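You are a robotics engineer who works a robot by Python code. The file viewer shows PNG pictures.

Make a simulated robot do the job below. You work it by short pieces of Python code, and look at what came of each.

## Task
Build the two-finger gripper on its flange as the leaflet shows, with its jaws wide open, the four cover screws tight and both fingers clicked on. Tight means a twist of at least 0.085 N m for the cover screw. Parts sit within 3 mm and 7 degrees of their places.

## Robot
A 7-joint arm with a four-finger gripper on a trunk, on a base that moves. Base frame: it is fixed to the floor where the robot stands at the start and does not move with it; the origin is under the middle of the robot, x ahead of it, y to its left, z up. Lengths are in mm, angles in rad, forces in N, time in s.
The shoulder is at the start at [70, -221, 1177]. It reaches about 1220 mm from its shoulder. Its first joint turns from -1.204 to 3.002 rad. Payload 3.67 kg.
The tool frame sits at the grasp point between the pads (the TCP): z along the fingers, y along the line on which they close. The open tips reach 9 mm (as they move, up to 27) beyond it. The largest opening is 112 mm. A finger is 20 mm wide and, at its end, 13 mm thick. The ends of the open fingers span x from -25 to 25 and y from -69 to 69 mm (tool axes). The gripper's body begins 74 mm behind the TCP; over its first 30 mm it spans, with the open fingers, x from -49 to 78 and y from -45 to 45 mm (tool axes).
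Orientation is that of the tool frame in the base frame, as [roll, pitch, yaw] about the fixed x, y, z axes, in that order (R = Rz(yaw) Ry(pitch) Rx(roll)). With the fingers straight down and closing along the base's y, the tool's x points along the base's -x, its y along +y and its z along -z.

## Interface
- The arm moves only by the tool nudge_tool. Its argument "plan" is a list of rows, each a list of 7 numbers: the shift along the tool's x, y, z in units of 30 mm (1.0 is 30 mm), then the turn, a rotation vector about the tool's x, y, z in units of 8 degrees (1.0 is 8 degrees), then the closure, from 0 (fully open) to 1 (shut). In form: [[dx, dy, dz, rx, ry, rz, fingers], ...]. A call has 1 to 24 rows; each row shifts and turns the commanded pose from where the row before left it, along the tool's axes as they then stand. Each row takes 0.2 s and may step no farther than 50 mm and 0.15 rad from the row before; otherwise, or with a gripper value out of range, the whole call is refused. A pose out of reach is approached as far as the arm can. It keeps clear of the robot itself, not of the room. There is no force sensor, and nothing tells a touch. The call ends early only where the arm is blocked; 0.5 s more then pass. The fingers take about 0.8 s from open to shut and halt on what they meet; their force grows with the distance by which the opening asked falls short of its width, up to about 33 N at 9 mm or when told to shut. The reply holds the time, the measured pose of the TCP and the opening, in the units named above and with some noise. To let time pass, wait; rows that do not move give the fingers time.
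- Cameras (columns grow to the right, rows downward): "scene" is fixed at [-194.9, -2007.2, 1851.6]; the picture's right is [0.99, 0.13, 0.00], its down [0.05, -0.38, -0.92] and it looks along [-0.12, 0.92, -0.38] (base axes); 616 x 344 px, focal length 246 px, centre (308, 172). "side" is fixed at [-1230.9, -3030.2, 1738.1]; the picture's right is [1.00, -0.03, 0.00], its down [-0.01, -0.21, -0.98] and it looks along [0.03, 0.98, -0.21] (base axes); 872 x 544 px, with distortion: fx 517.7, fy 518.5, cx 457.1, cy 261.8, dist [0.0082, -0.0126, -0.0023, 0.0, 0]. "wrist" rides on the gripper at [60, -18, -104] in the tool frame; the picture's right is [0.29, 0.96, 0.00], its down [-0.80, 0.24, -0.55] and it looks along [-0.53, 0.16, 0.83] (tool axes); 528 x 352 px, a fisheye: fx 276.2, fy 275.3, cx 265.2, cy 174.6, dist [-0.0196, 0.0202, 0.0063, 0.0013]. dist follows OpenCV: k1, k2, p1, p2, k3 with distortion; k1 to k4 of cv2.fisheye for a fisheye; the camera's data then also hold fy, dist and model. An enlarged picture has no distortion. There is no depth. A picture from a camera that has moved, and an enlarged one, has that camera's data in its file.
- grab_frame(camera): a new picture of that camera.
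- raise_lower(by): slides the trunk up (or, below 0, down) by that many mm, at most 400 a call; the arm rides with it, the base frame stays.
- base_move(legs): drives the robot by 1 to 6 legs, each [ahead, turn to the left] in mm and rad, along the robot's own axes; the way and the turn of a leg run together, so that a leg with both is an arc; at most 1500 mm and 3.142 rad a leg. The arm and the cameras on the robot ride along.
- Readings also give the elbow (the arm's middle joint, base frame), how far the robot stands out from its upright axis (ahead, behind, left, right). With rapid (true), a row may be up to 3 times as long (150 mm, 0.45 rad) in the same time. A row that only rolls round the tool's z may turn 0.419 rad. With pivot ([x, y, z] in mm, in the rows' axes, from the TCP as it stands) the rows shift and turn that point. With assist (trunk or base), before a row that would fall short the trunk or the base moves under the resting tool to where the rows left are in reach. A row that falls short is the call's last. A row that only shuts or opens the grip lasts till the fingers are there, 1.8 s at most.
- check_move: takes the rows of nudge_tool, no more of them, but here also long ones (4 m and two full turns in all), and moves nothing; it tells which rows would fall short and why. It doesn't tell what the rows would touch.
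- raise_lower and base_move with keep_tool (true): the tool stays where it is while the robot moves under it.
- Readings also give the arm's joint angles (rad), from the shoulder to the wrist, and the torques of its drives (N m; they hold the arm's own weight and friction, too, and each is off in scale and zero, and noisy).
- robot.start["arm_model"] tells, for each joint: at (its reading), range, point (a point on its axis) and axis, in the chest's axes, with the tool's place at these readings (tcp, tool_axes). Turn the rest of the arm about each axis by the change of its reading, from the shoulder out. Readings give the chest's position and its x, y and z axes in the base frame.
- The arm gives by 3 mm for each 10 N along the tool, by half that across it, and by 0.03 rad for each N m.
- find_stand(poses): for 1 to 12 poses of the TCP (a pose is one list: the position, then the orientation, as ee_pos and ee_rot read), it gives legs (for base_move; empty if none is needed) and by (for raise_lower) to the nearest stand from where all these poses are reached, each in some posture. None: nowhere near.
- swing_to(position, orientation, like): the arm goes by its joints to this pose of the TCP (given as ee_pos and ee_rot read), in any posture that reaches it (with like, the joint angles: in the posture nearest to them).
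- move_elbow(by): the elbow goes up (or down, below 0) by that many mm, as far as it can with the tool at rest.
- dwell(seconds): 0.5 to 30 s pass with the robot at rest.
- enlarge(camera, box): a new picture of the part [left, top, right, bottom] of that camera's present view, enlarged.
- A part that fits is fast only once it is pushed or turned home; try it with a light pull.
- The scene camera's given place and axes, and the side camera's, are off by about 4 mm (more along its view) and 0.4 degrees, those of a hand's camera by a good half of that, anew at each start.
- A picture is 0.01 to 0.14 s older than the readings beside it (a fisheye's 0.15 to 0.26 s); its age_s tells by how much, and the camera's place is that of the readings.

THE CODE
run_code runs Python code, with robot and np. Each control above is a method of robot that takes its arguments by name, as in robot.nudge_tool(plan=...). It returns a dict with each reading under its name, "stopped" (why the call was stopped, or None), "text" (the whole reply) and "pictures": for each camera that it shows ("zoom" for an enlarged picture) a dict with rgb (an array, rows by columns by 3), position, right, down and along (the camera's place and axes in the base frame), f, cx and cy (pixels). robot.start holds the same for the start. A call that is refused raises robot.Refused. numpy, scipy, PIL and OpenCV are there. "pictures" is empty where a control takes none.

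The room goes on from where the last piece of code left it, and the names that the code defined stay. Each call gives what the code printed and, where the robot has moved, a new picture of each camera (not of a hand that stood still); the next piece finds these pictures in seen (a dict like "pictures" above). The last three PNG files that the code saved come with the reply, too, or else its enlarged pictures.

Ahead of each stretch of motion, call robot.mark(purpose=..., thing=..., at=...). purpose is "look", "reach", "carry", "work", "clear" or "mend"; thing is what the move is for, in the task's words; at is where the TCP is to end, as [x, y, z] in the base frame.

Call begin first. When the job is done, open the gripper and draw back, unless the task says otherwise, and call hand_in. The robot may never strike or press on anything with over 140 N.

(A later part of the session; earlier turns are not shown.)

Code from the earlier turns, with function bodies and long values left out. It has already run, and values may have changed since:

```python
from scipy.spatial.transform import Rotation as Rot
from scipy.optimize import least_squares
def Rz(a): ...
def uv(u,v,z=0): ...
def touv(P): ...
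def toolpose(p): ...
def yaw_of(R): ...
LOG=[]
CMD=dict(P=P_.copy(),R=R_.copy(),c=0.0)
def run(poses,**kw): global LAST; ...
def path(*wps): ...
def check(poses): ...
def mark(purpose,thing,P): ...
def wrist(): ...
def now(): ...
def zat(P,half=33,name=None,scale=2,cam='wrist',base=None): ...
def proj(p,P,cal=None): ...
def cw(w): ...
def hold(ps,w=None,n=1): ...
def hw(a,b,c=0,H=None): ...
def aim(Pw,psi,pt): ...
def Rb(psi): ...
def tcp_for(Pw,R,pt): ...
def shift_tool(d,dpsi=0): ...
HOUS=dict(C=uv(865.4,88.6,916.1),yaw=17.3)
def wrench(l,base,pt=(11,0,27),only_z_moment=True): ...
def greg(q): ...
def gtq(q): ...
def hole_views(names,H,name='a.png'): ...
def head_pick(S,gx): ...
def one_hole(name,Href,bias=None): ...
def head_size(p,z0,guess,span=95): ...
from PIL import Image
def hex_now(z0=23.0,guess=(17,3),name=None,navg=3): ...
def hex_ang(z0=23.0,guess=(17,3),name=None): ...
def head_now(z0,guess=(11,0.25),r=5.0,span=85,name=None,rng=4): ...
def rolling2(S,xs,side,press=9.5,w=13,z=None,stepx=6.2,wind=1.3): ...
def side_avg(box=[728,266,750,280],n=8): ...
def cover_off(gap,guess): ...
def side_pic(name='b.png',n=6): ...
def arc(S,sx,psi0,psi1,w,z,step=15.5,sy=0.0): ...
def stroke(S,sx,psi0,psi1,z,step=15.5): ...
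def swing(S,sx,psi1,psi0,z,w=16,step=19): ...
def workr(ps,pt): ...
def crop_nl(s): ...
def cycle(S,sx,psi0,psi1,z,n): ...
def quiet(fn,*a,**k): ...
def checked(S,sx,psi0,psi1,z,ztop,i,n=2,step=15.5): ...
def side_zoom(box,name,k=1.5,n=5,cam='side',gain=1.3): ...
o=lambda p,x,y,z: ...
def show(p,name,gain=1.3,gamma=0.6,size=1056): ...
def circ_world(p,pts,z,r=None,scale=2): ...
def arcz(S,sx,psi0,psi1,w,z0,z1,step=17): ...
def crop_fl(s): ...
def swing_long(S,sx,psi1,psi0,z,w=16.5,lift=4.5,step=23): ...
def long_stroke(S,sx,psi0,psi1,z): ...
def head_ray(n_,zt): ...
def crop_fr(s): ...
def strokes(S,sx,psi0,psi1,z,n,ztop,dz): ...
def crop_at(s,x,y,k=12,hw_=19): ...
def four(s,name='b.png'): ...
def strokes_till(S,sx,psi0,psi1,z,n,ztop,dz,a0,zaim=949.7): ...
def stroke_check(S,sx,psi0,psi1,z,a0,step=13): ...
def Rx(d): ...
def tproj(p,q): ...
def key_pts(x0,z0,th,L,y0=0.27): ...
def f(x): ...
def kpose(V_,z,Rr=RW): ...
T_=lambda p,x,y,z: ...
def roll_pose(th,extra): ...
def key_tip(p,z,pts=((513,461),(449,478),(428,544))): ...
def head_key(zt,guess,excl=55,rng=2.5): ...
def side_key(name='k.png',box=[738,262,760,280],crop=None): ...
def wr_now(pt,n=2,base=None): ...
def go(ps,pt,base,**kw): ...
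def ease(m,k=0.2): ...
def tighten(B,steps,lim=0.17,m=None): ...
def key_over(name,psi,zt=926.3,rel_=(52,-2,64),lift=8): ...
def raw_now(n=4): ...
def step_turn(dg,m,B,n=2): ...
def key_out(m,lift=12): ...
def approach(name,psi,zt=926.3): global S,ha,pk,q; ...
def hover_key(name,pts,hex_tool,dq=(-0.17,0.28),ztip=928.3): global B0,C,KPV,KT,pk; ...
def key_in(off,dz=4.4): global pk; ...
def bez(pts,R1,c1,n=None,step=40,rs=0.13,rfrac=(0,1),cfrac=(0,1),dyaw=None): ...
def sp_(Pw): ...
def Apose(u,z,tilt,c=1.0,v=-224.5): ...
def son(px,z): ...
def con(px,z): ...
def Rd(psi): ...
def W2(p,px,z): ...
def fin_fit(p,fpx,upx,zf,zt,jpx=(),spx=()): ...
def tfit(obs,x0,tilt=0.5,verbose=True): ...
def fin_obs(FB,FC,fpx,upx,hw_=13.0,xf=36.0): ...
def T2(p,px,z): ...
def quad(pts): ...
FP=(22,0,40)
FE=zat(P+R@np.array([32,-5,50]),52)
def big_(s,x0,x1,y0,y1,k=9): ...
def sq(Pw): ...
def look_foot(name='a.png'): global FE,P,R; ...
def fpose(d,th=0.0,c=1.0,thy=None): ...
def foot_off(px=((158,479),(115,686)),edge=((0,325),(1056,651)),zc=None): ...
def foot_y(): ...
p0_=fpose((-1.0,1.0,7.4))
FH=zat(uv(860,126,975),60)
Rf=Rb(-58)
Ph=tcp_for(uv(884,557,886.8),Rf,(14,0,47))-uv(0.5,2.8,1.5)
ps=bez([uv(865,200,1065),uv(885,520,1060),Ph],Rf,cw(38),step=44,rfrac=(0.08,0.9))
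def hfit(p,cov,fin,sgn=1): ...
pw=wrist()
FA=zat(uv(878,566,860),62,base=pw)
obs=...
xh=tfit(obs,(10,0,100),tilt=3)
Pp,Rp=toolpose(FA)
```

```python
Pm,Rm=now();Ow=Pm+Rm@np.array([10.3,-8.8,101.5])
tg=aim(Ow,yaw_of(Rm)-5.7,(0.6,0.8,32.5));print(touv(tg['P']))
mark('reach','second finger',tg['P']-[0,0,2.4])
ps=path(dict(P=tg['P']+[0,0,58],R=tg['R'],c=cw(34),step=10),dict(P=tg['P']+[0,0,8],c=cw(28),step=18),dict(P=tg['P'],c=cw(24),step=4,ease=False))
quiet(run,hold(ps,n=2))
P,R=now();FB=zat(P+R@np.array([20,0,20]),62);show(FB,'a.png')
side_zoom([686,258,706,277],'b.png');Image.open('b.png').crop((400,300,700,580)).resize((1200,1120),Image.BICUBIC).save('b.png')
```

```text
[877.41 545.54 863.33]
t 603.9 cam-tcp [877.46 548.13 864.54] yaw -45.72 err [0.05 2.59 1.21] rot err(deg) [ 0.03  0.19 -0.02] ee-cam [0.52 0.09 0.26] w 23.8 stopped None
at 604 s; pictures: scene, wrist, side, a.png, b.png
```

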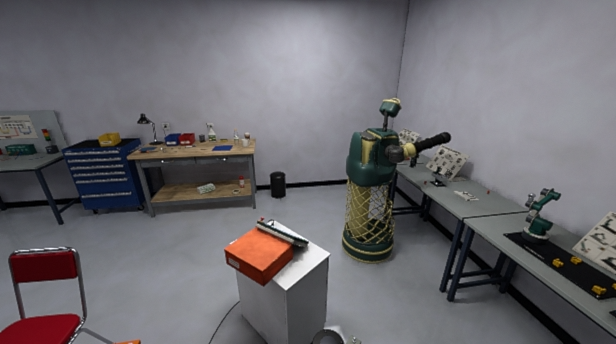

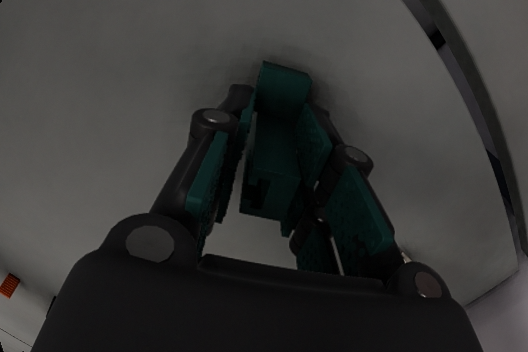

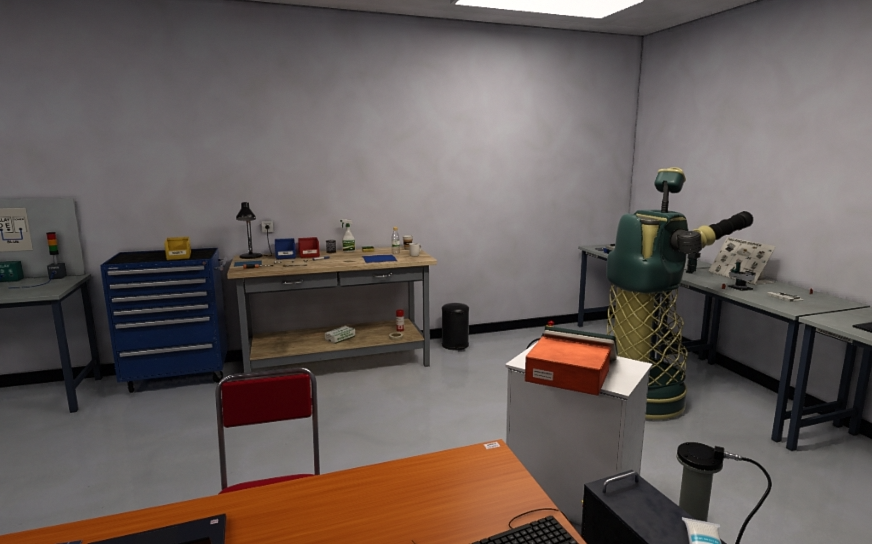

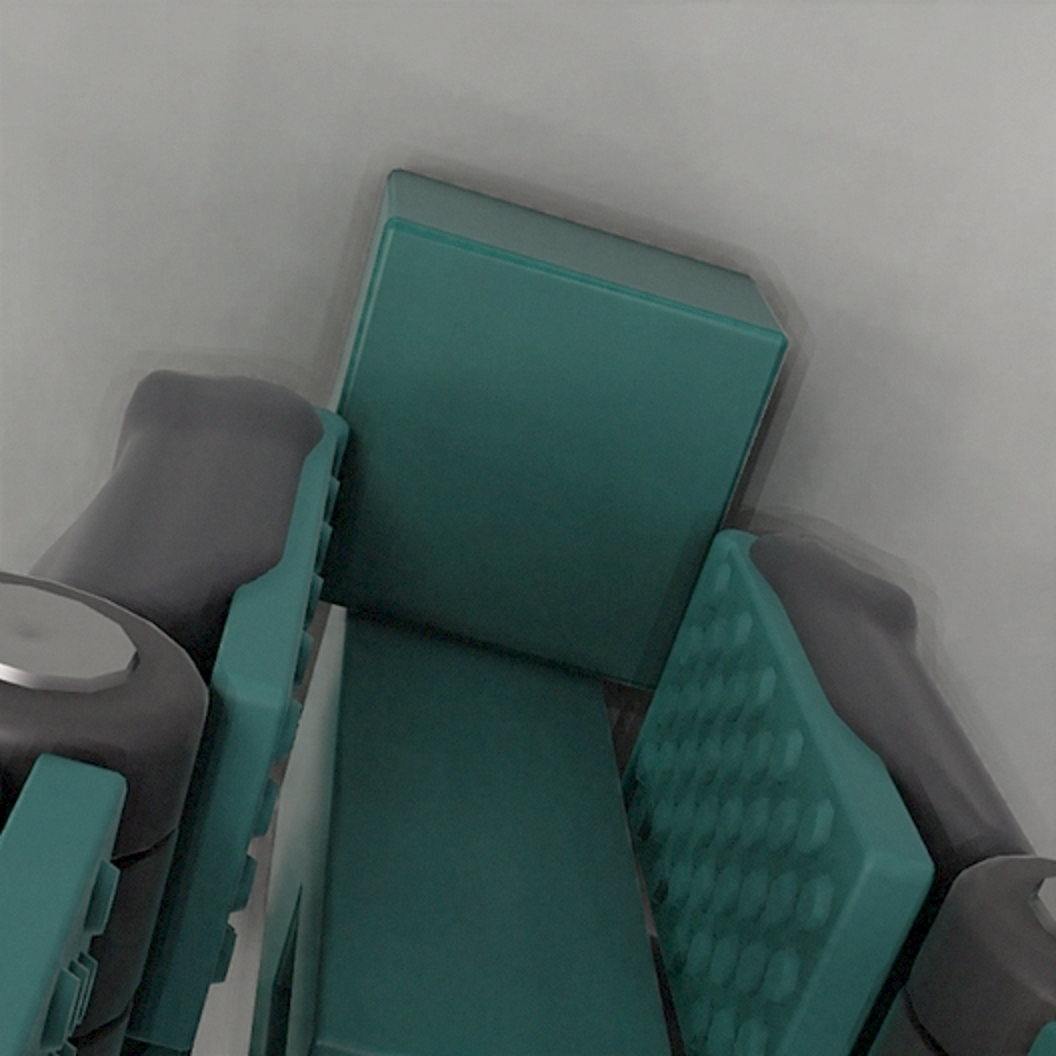

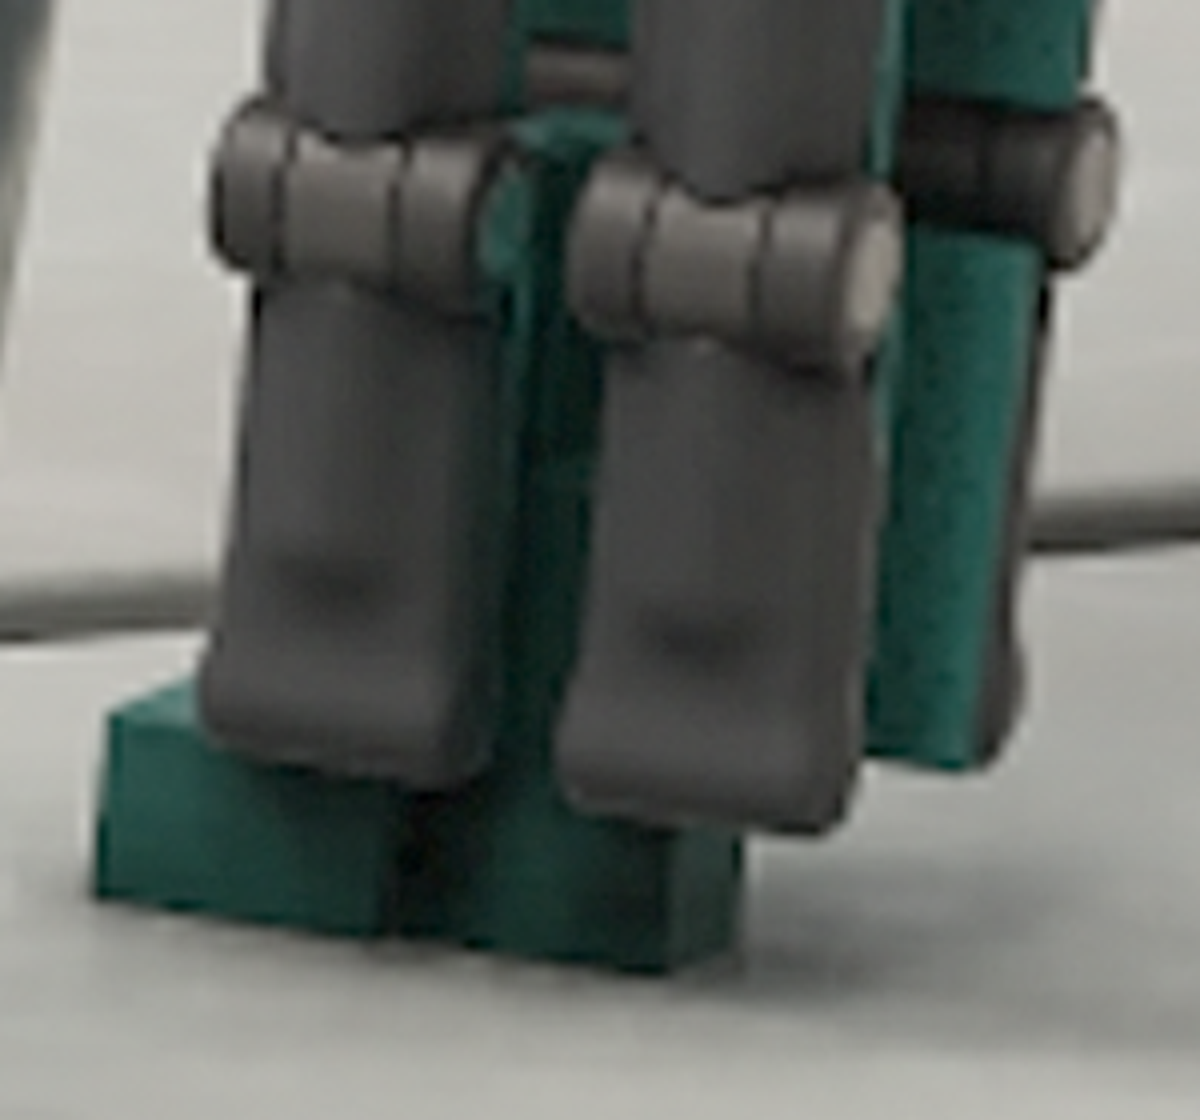

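```python
for l in LOG[-2:]:
    F,M,_=wrench(l,gtq(l['q']),(0,0,28));print(l['t'],F.round(1),round(M,3))
for z in (29.5,30.5): print(z,[T2(FB,px,z)[:2].round(2).tolist() for px in ((390,217),(791,338))],[T2(FB,px,z+15.7)[:2].round(2).tolist() for px in ((392,168),(751,275))])
Image.new('RGB',(8,8)).save('a.png')
```

```text
601.4 [ 0.3  0.3 -1.4] 0.021
603.9 [ 0.1  0.3 -1.4] 0.014
29.5 [[36.17, -12.79], [36.31, 12.98]] [[36.23, -12.71], [36.53, 12.61]]
30.5 [[35.99, -12.74], [36.13, 13.22]] [[36.06, -12.67], [36.36, 12.83]]
at 604 s; pictures: a.png
```

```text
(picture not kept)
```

```python
t1=shift_tool([0.3,-0.1,0.6])
ps=[(t1['P'],t1['R'],cw(20)),(t1['P'],t1['R'],1.0)]
quiet(run,hold(ps,n=1))
F,M,_=wrench(LOG[-1],gtq(LOG[-1]['q']),(0,0,28));print(F)
P,R=now();FB=zat(P+R@np.array([20,0,20]),62);show(FB,'a.png')
Rn=Rb(-180.7+0.2);Sd=hw(24.3,-38,0);Sd[2]=930.9
Ph=tcp_for(Sd,Rn,(47,0.3,51))-uv(-1.0,2.6,0.5)
ps=[(CMD['P']+[0,0,6],CMD['R'],1.0)]
Pk=CMD['P'].copy();CMD['P']=ps[0][0]
ps+=bez([uv(872,560,1100),uv(800,300,1090),uv(770,60,1090),uv(840,45,1080),Ph],Rn,1.0,step=42,rfrac=(0.08,0.85),dyaw=-180.5-(yaw_of(CMD['R'])-18));CMD['P']=Pk
for P_,R_,c in ps: print(touv(P_),round(yaw_of(R_)-18))
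check(ps)
```

```text
t 605.2 cam-tcp [876.09 549.97 863.85] yaw -45.67 err [-1.1   4.2   1.12] rot err(deg) [-0.07  0.28  0.03] ee-cam [ 0.34 -1.35 -0.55] w 18.0 stopped None
[ 0.07  0.18 -1.19]
[877.19 545.77 868.73] -64
[876.68 546.23 885.01] -64
[874.66 543.46 917.38] -64
[871.17 534.8  948.54] -70
[866.25 519.72 976.93] -77
[ 860.27  498.9  1001.19] -84
[ 853.73  473.86 1020.94] -91
[ 847.06  446.1  1036.6 ] -99
[ 840.55  416.64 1048.9 ] -106
[ 834.36  386.12 1058.49] -113
[ 828.61  354.92 1065.9 ] -120
[ 823.39  323.25 1071.51] -127
[ 818.8   291.24 1075.59] -135
[ 814.94  259.   1078.29] -142
[ 811.96  226.58 1079.67] -149
[ 810.06  194.04 1079.69] -156
[ 809.55  161.5  1078.11] -164
[ 810.92  129.17 1074.4 ] -171
[ 815.03   97.68 1067.25] -178
[ 823.17   69.49 1053.49] -180
[ 834.4    52.11 1028.91] -180
[841.92  48.13 997.63] -180
[843.24  48.42 981.4 ] -180
every row is in reach
at 605 s; pictures: scene, wrist, side, a.png
```

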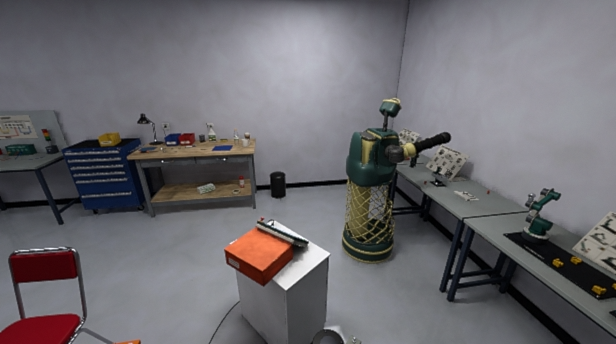

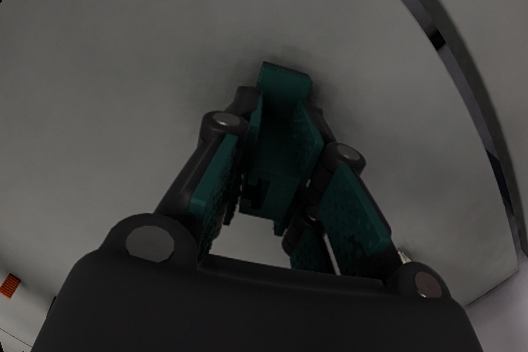

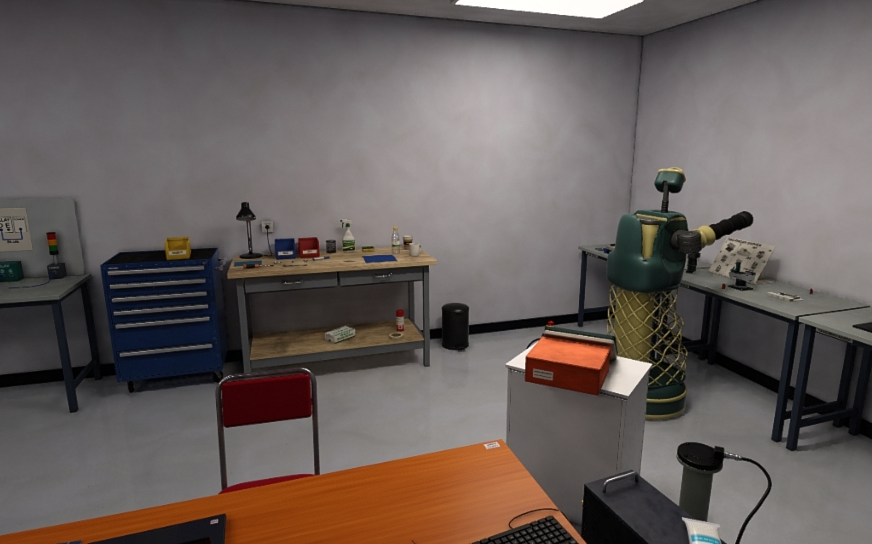

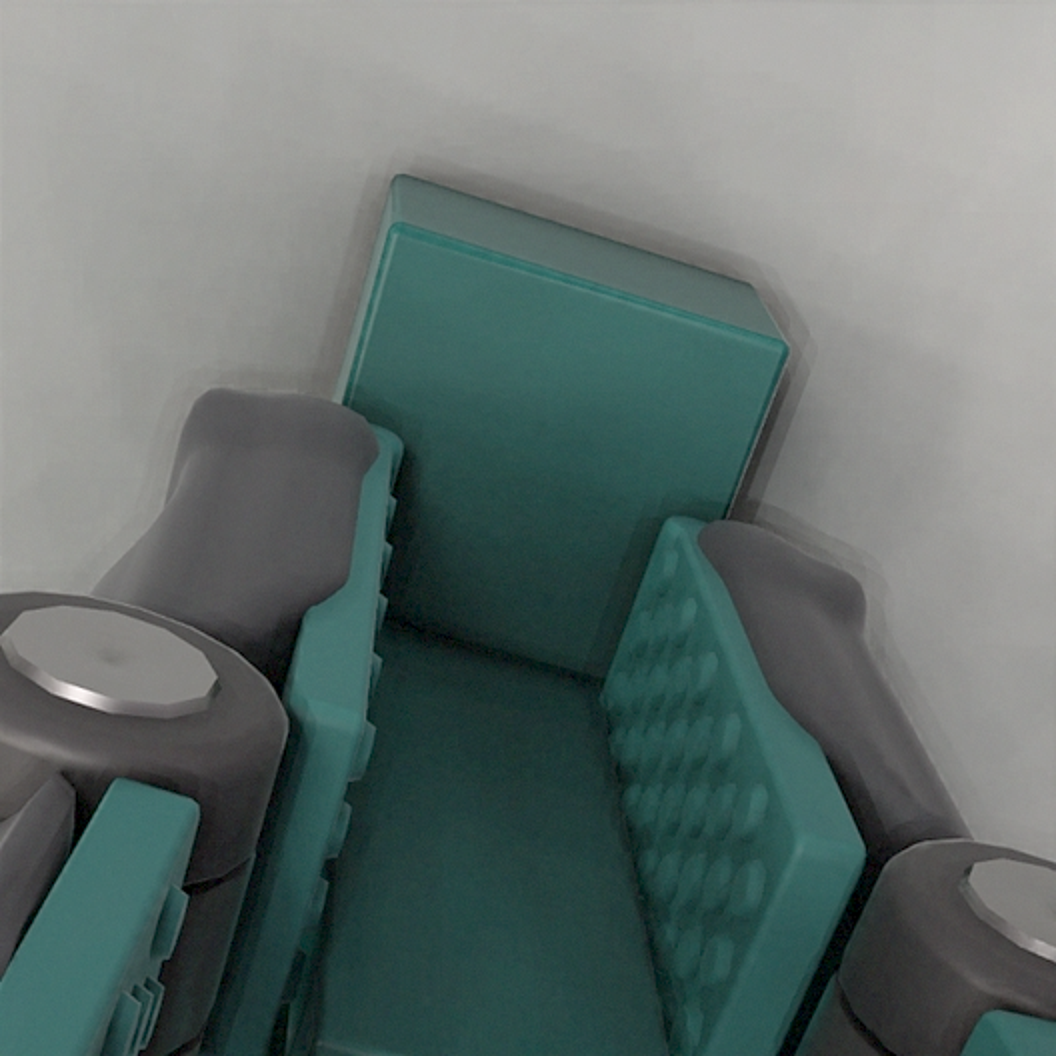

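```python
mark('carry','second finger onto the far stud',tcp_for(Sd,Rn,(25,0.2,36)))
quiet(run,hold(ps,n=1))
B0=wr_now(FP,2)
P,R=now();FD=zat(P+R@np.array([40,0,45]),42);show(FD,'a.png')
side_pic('b.png')
```

```text
t 610.6 cam-tcp [841.65  52.64 981.58] yaw -162.66 err [-1.59  4.22  0.18] rot err(deg) [-0.19  0.12 -0.16] ee-cam [ 0.2  -1.06  0.12] w 18.0 stopped None
   F [ 0.  -0.1  1. ] twist -0.001
at 612 s; pictures: scene, wrist, side, a.png, b.png
```

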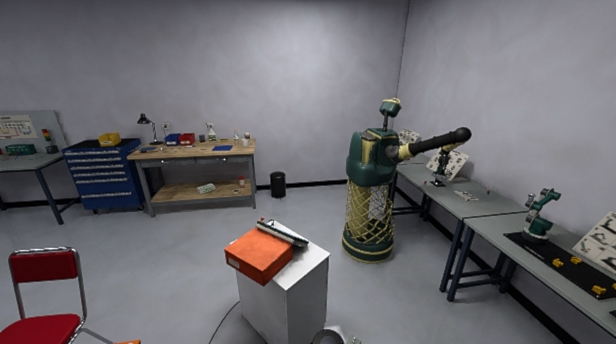

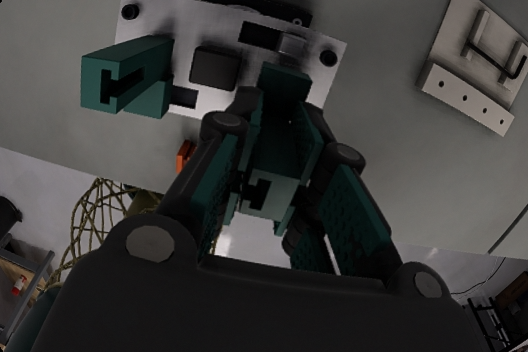

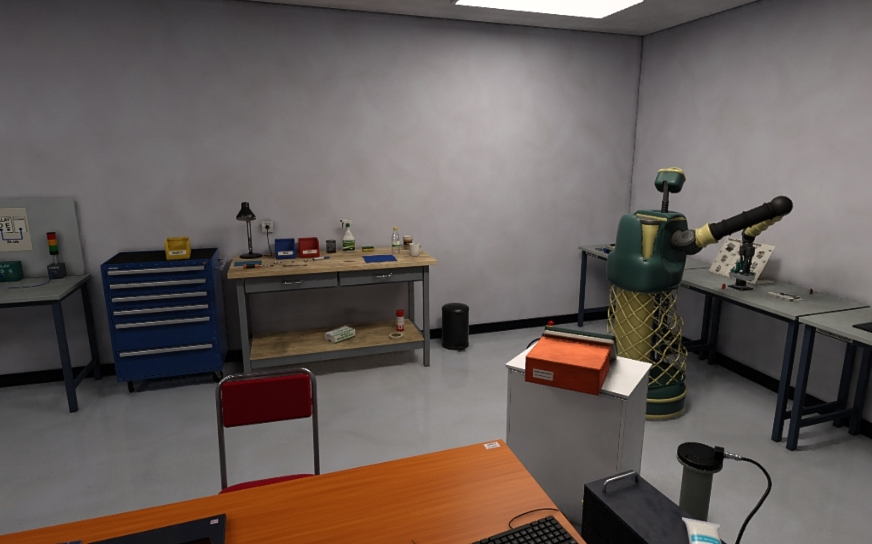

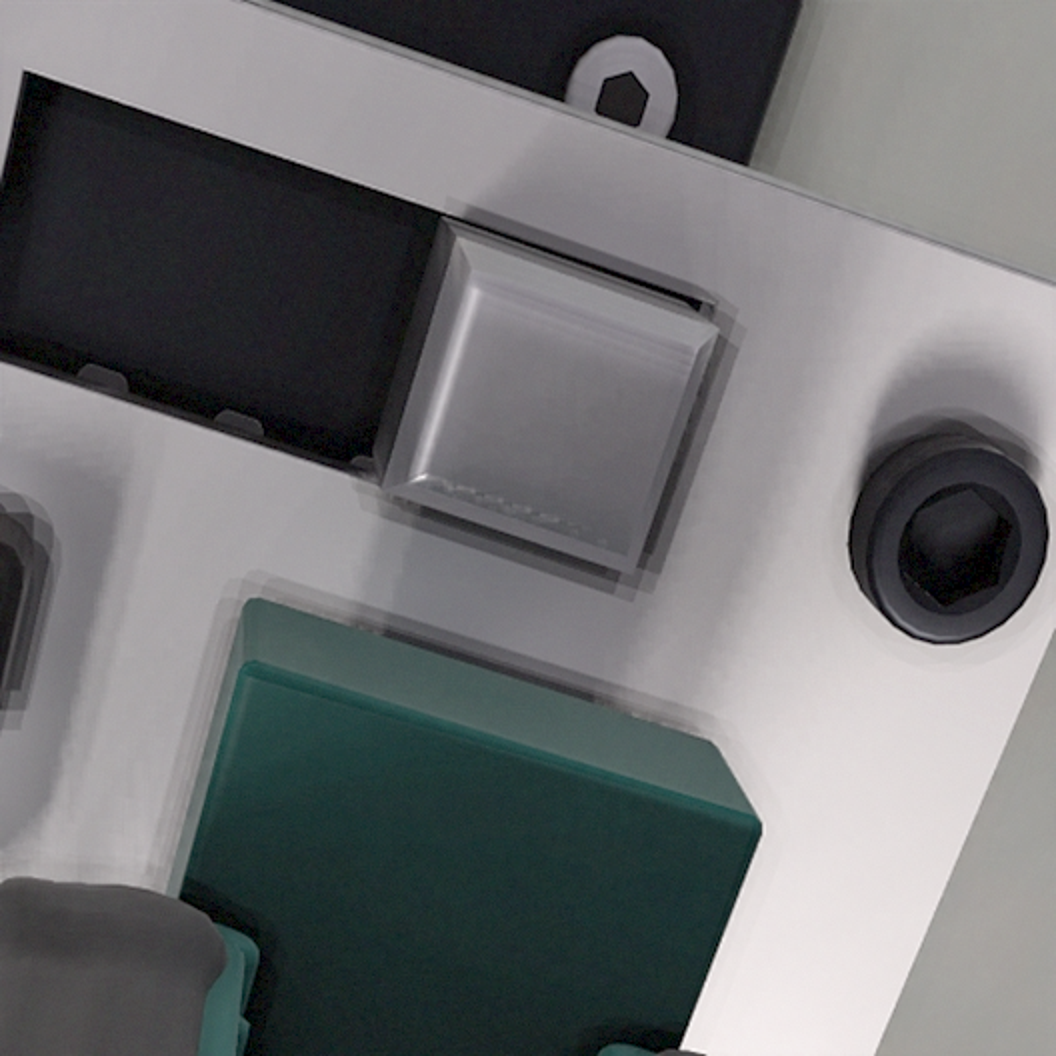

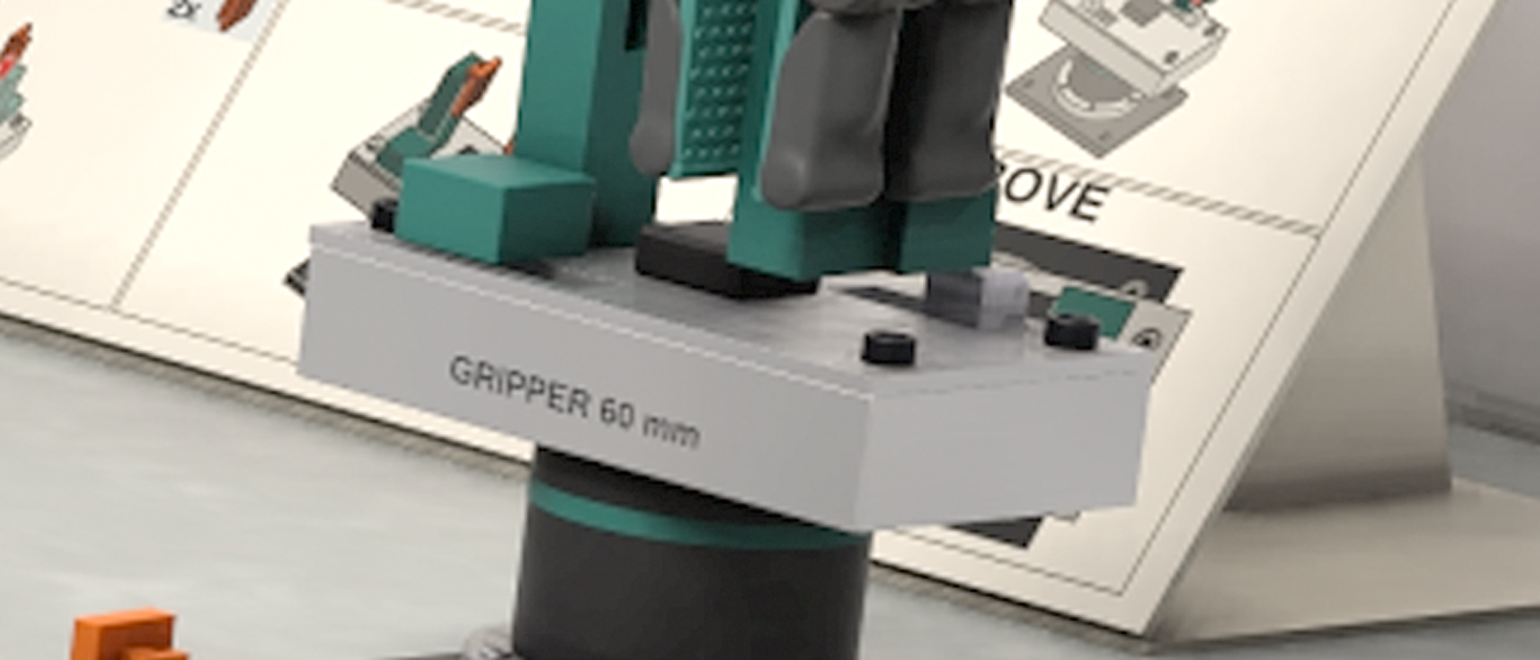

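```python
zc=P[2]-920.1
st=quad([T2(FD,px,zc-9.4) for px in ((453,235),(720,325),(633,572),(385,491))]);print(st)
fb=[T2(FD,px,45.7) for px in ((248,597),(714,741))];print(np.round(fb,2).tolist(),np.round([T2(FD,px,30) for px in ((245,661),(764,826))],2).tolist())
ce=[T2(FD,px,zc) for px in ((240,0),(1056,285),(23,70),(718,297))];print('cover',np.round(ce,2).tolist(),np.degrees(np.arctan2(-(ce[1]-ce[0])[0],(ce[1]-ce[0])[1])))
SREL=st[0][:2]-ce[2][:2];print('stud from slot corner',SREL)
PK=np.array([(fb[0][0]+fb[1][0])/2-10.55,(fb[0][1]+fb[1][1])/2,45.7]);print('pocket',PK)
d=st[0][:2]-PK[:2];print(d)
t1=shift_tool([d[0],d[1],(zc-10.9)-45.7-1.8])
m=go(hold(path(dict(P=t1['P'],R=t1['R'],step=9)),n=2),FP,B0)
look_foot()
```

```text
(array([47.76,  0.18, 52.18]), np.float64(12.05263904233576), np.float64(14.008428328681198), np.float64(-0.19847552326123935), np.float64(0.13441914191733575))
[[35.93, -12.44, 45.7], [35.99, 12.94, 45.7]] [[35.88, -12.55, 30.0], [35.65, 13.26, 30.0]]
cover [[60.19, -19.84, 61.58], [60.11, 25.39, 61.58], [54.2, -29.7, 61.58], [54.56, 8.29, 61.58]] 0.09391493478118508
stud from slot corner [-6.44 29.88]
pocket [25.41  0.25 45.7 ]
[22.35 -0.07]
t 612.9 z 977.7 psi -180.6 w 18.0 F [ 0.4  0.3 -0.4] twist 0.023
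at 613 s; pictures: scene, wrist, side, a.png
```

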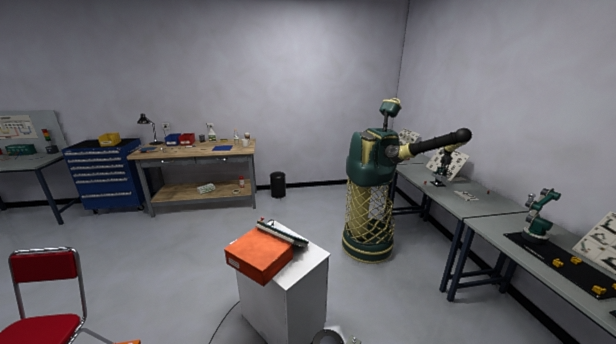

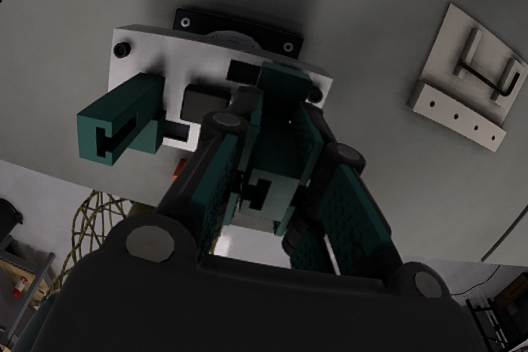

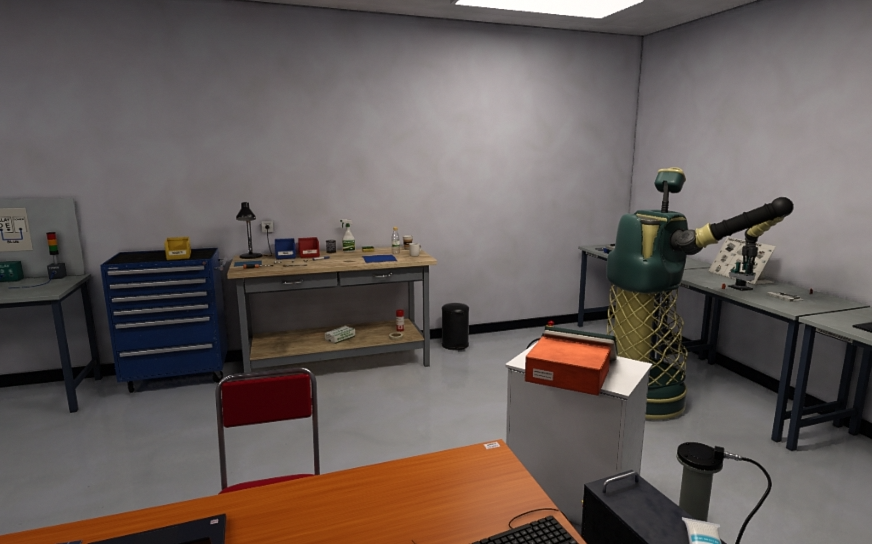

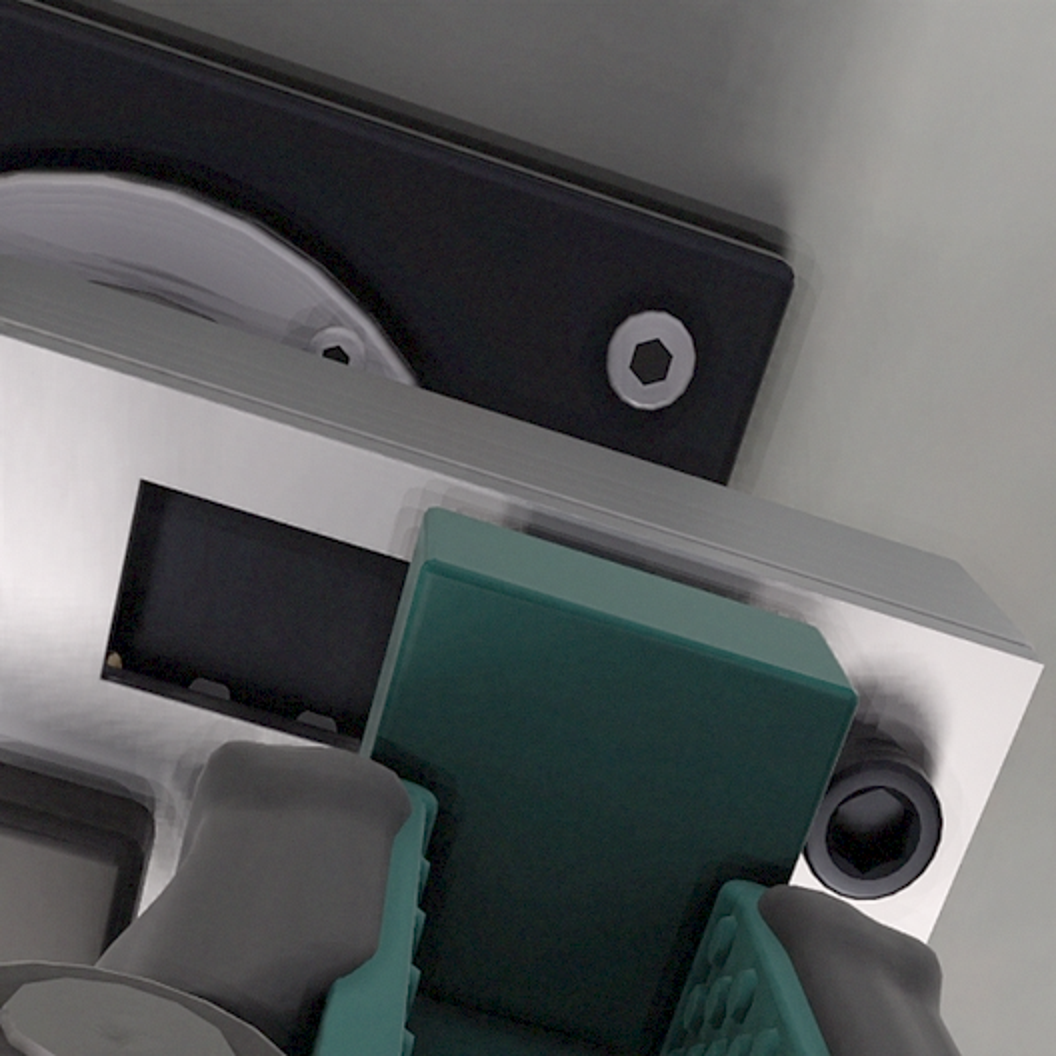

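```python
zc=P[2]-920.1
ce=[T2(FE,px,zc) for px in ((140,479),(101,680),(1045,664))];print(zc,np.round(ce,2).tolist(),ce[2][1]-ce[0][1])
stn=ce[0][:2]+SREL;d=stn-PK[:2];print('stud',stn,'off',d)
Image.new('RGB',(8,8)).save('a.png')
```

```text
57.61908405735676 [[30.25, -30.44, 57.62], [17.02, -30.35, 57.62], [36.01, 31.44, 57.62]] 61.88329066119198
stud [23.81 -0.57] off [-1.6  -0.82]
at 613 s; pictures: a.png
```

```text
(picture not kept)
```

```python
mark('work','second finger onto the far stud',CMD['P']-[0,0,10])
t1=shift_tool([-1.6,-0.8,0.0])
ps=path(dict(P=t1['P'],R=t1['R']),dict(P=t1['P']-[0,0,3.6],step=1.2,ease=False))
m=go(hold(ps,n=2),FP,B0)
look_foot()
s1=side_avg();Image.fromarray(big_(s1,490,650,220,325)).save('b.png')
```

```text
t 614.3 z 974.3 psi -180.6 w 18.0 F [-0.8  0.1 -0.5] twist -0.018
at 614 s; pictures: scene, wrist, side, a.png, b.png
```

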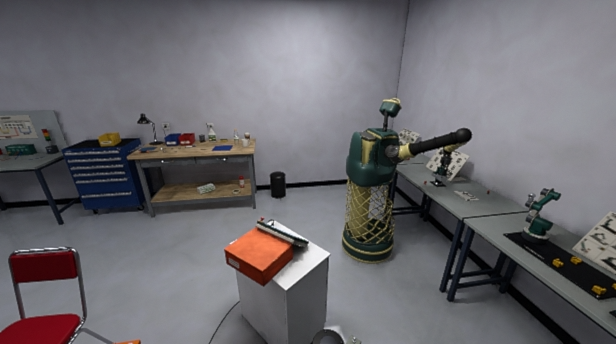

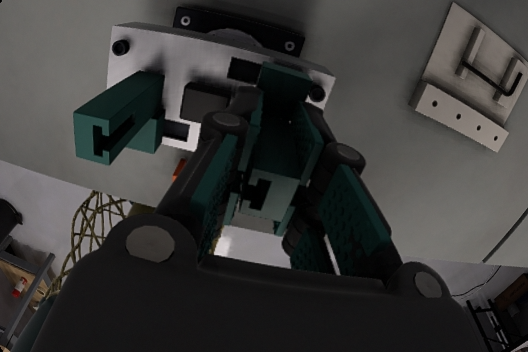

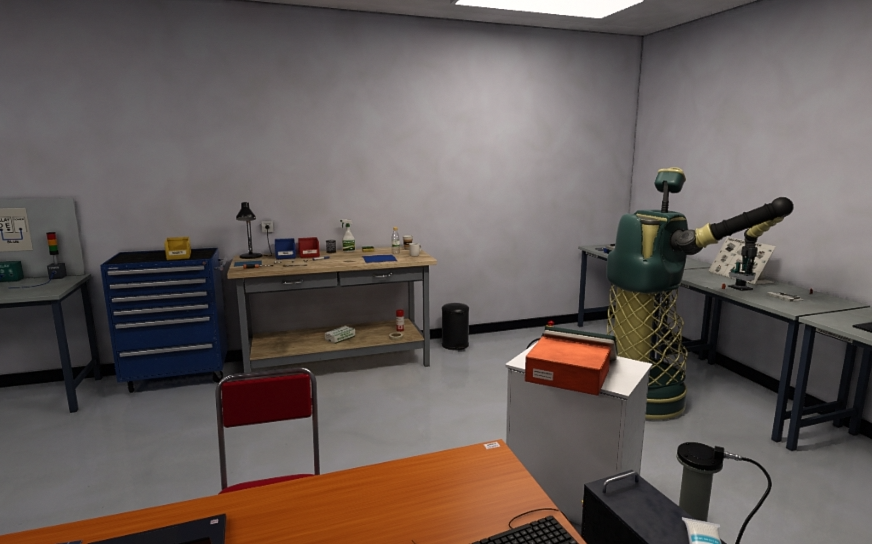

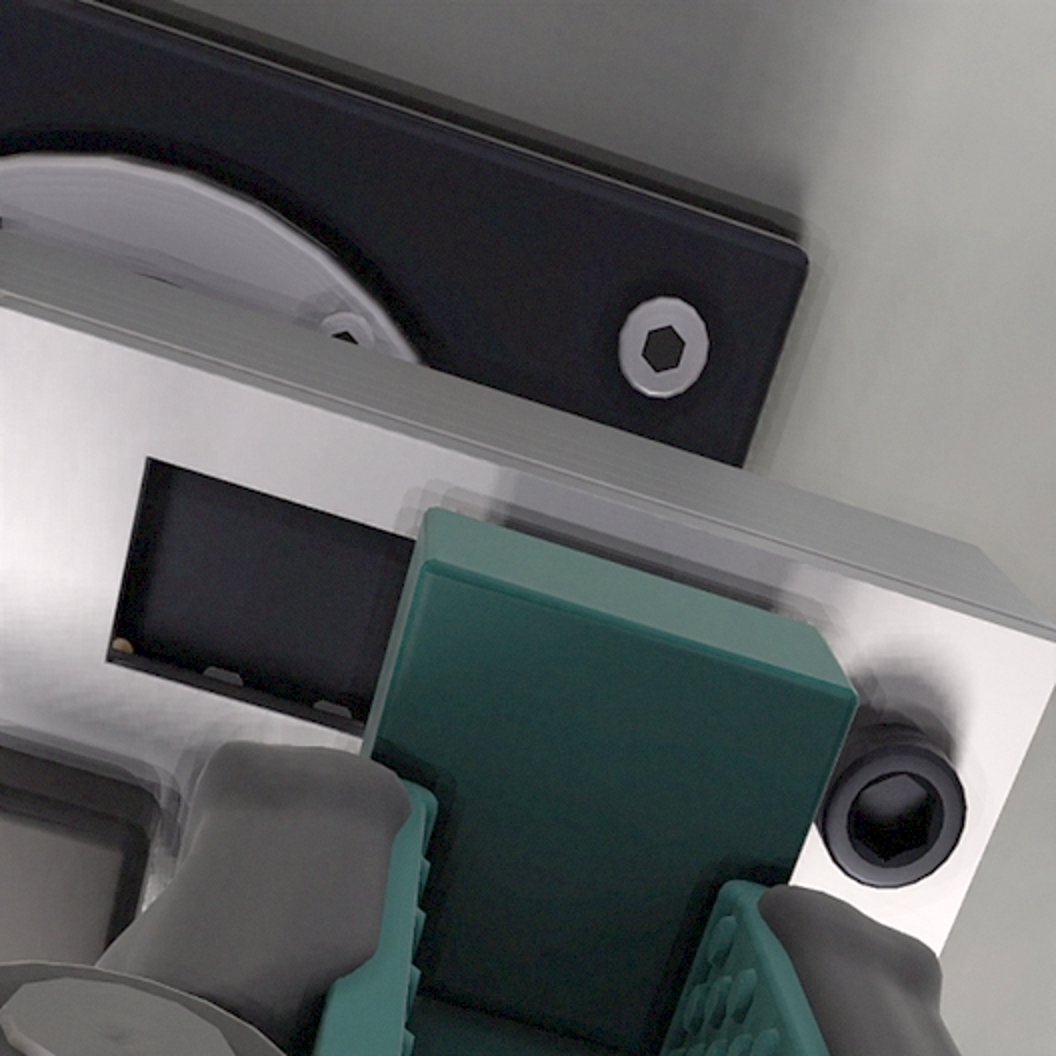

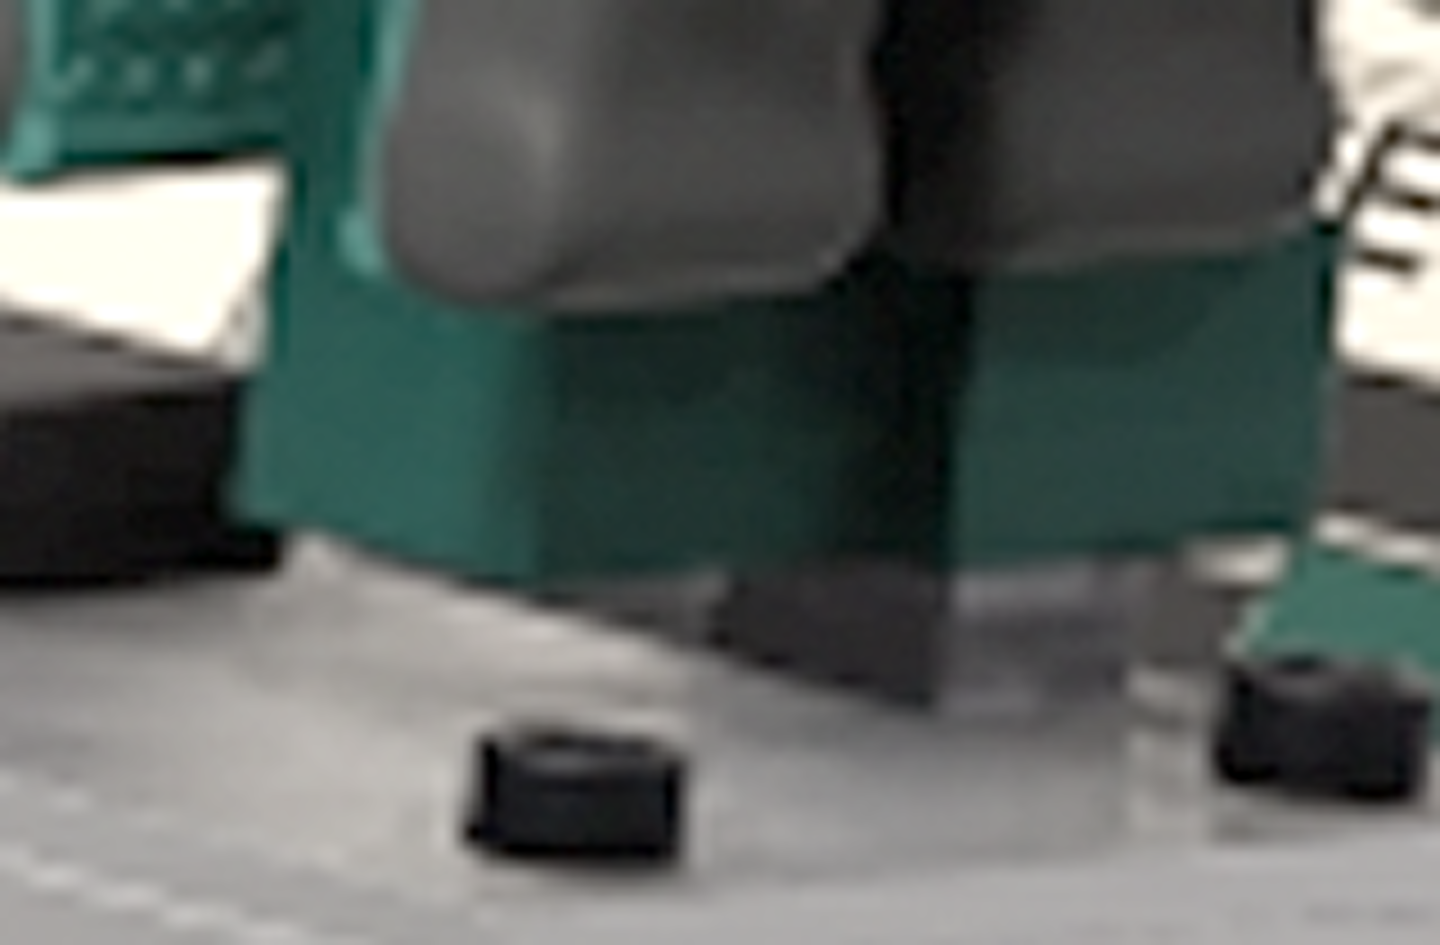

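```python
Rlev=CMD['R'].copy();Klev=CMD['P']+Rlev@PK
def up_y():
    s1=side_avg(n=4);g=s1[:,:,1]-s1[:,:,0];col=g[255:305,536:544].mean(1);gr=-np.gradient(col);i=np.argmax(gr[15:])+15;w=np.clip(gr[i-2:i+3],0,None)
    return s1,255+(np.arange(i-2,i+3)@w)/w.sum()
print(up_y()[1]);ims=[]
m=go(hold([fpose((0.2,0.15,z_)) for z_ in (2,4,6,8)],n=1),FP,B0);s1,y=up_y();print('  row %.2f'%y)
for dz in (12,16):
    m=go(hold([fpose((0.2,0.3,dz-2)),fpose((0.2,0.3,dz))],n=1),FP,B0);s1,y=up_y();print('  row %.2f'%y);ims.append(big_(s1,490,650,240,325,k=6))
    if m[2]<-20: break
Image.fromarray(np.vstack(ims)).save('b.png')
```

```text
282.21877551020407
t 615.5 z 966.0 psi -180.6 w 18.0 F [ 0.4 -0.4 -2.2] twist -0.042
  row 298.89
t 616.1 z 967.4 psi -180.6 w 18.0 F [  1.    0.5 -10.6] twist -0.065
  row 299.28
t 616.8 z 967.1 psi -180.7 w 18.0 F [  2.4   1.4 -19.1] twist -0.089
  row 299.99
at 617 s; pictures: scene, wrist, side, b.png
```

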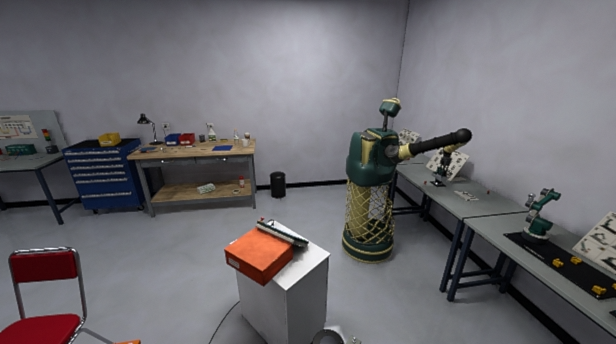

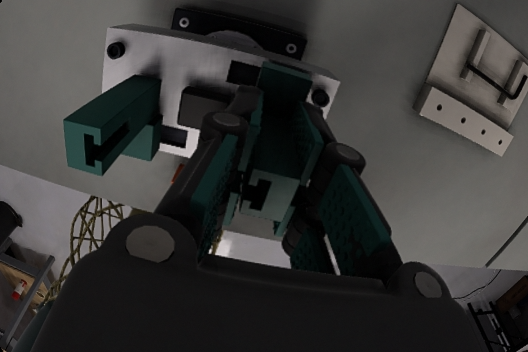

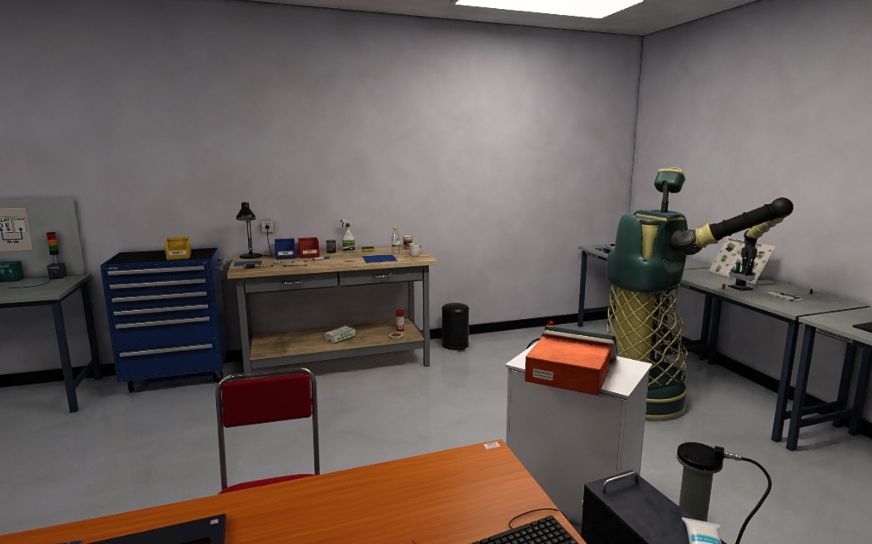

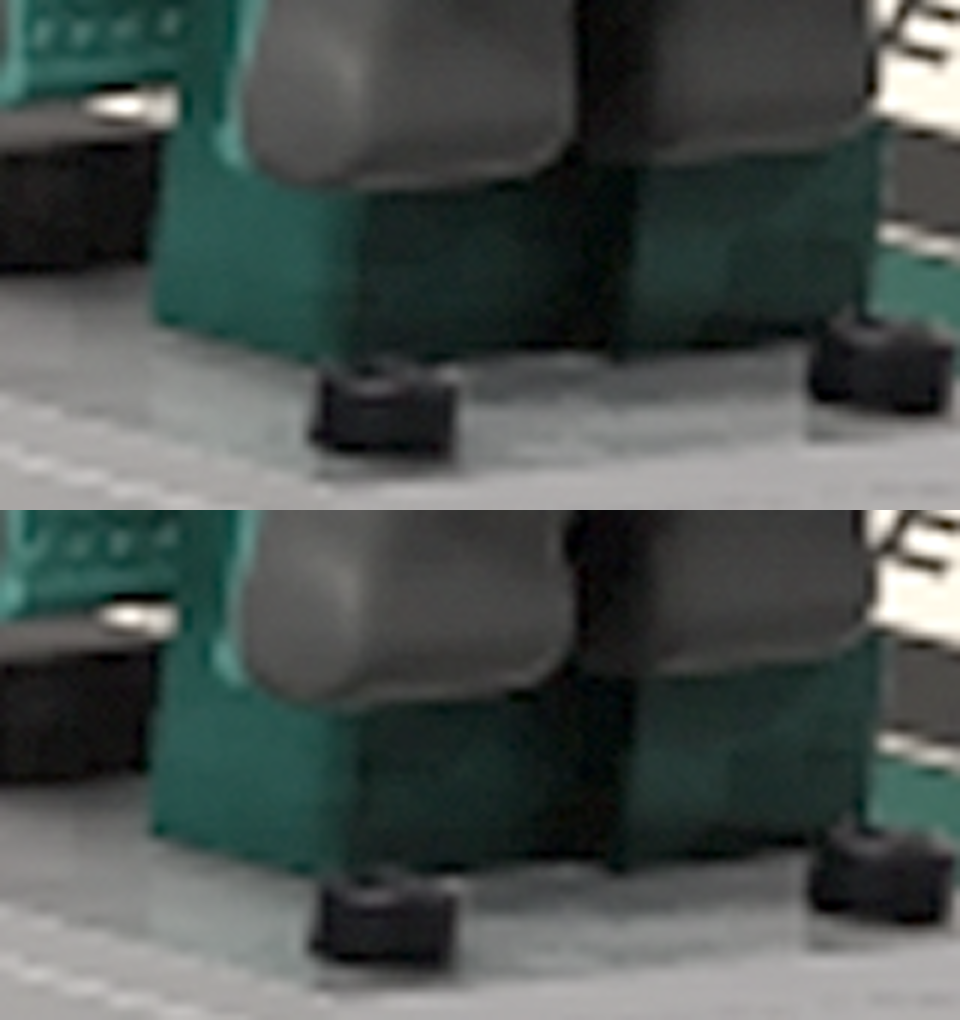

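```python
m=go(hold([fpose((0.0,0.4,17.8)),fpose((0.0,0.5,19.4))],n=1),FP,B0);s1,y=up_y();print('  row %.2f'%y)
m=go(hold([fpose((0.1,0.5,13)),fpose((0.2,0.5,7.4)),fpose((0.2,0.5,5.8)),fpose((0.2,0.5,4.3))],n=1),FP,B0);s1,y=up_y();print('  row %.2f'%y)
Image.fromarray(big_(s1,490,650,240,325,k=6)).save('b.png')
side_zoom([716,276,746,295],'a.png')
```

```text
t 617.5 z 967.0 psi -180.7 w 18.0 F [  3.2   3.1 -26.7] twist -0.071
  row 300.26
t 618.6 z 967.9 psi -180.6 w 18.0 F [-0.7 -2.5 10.3] twist 0.033
  row 298.85
at 619 s; pictures: scene, wrist, side, b.png, a.png
```

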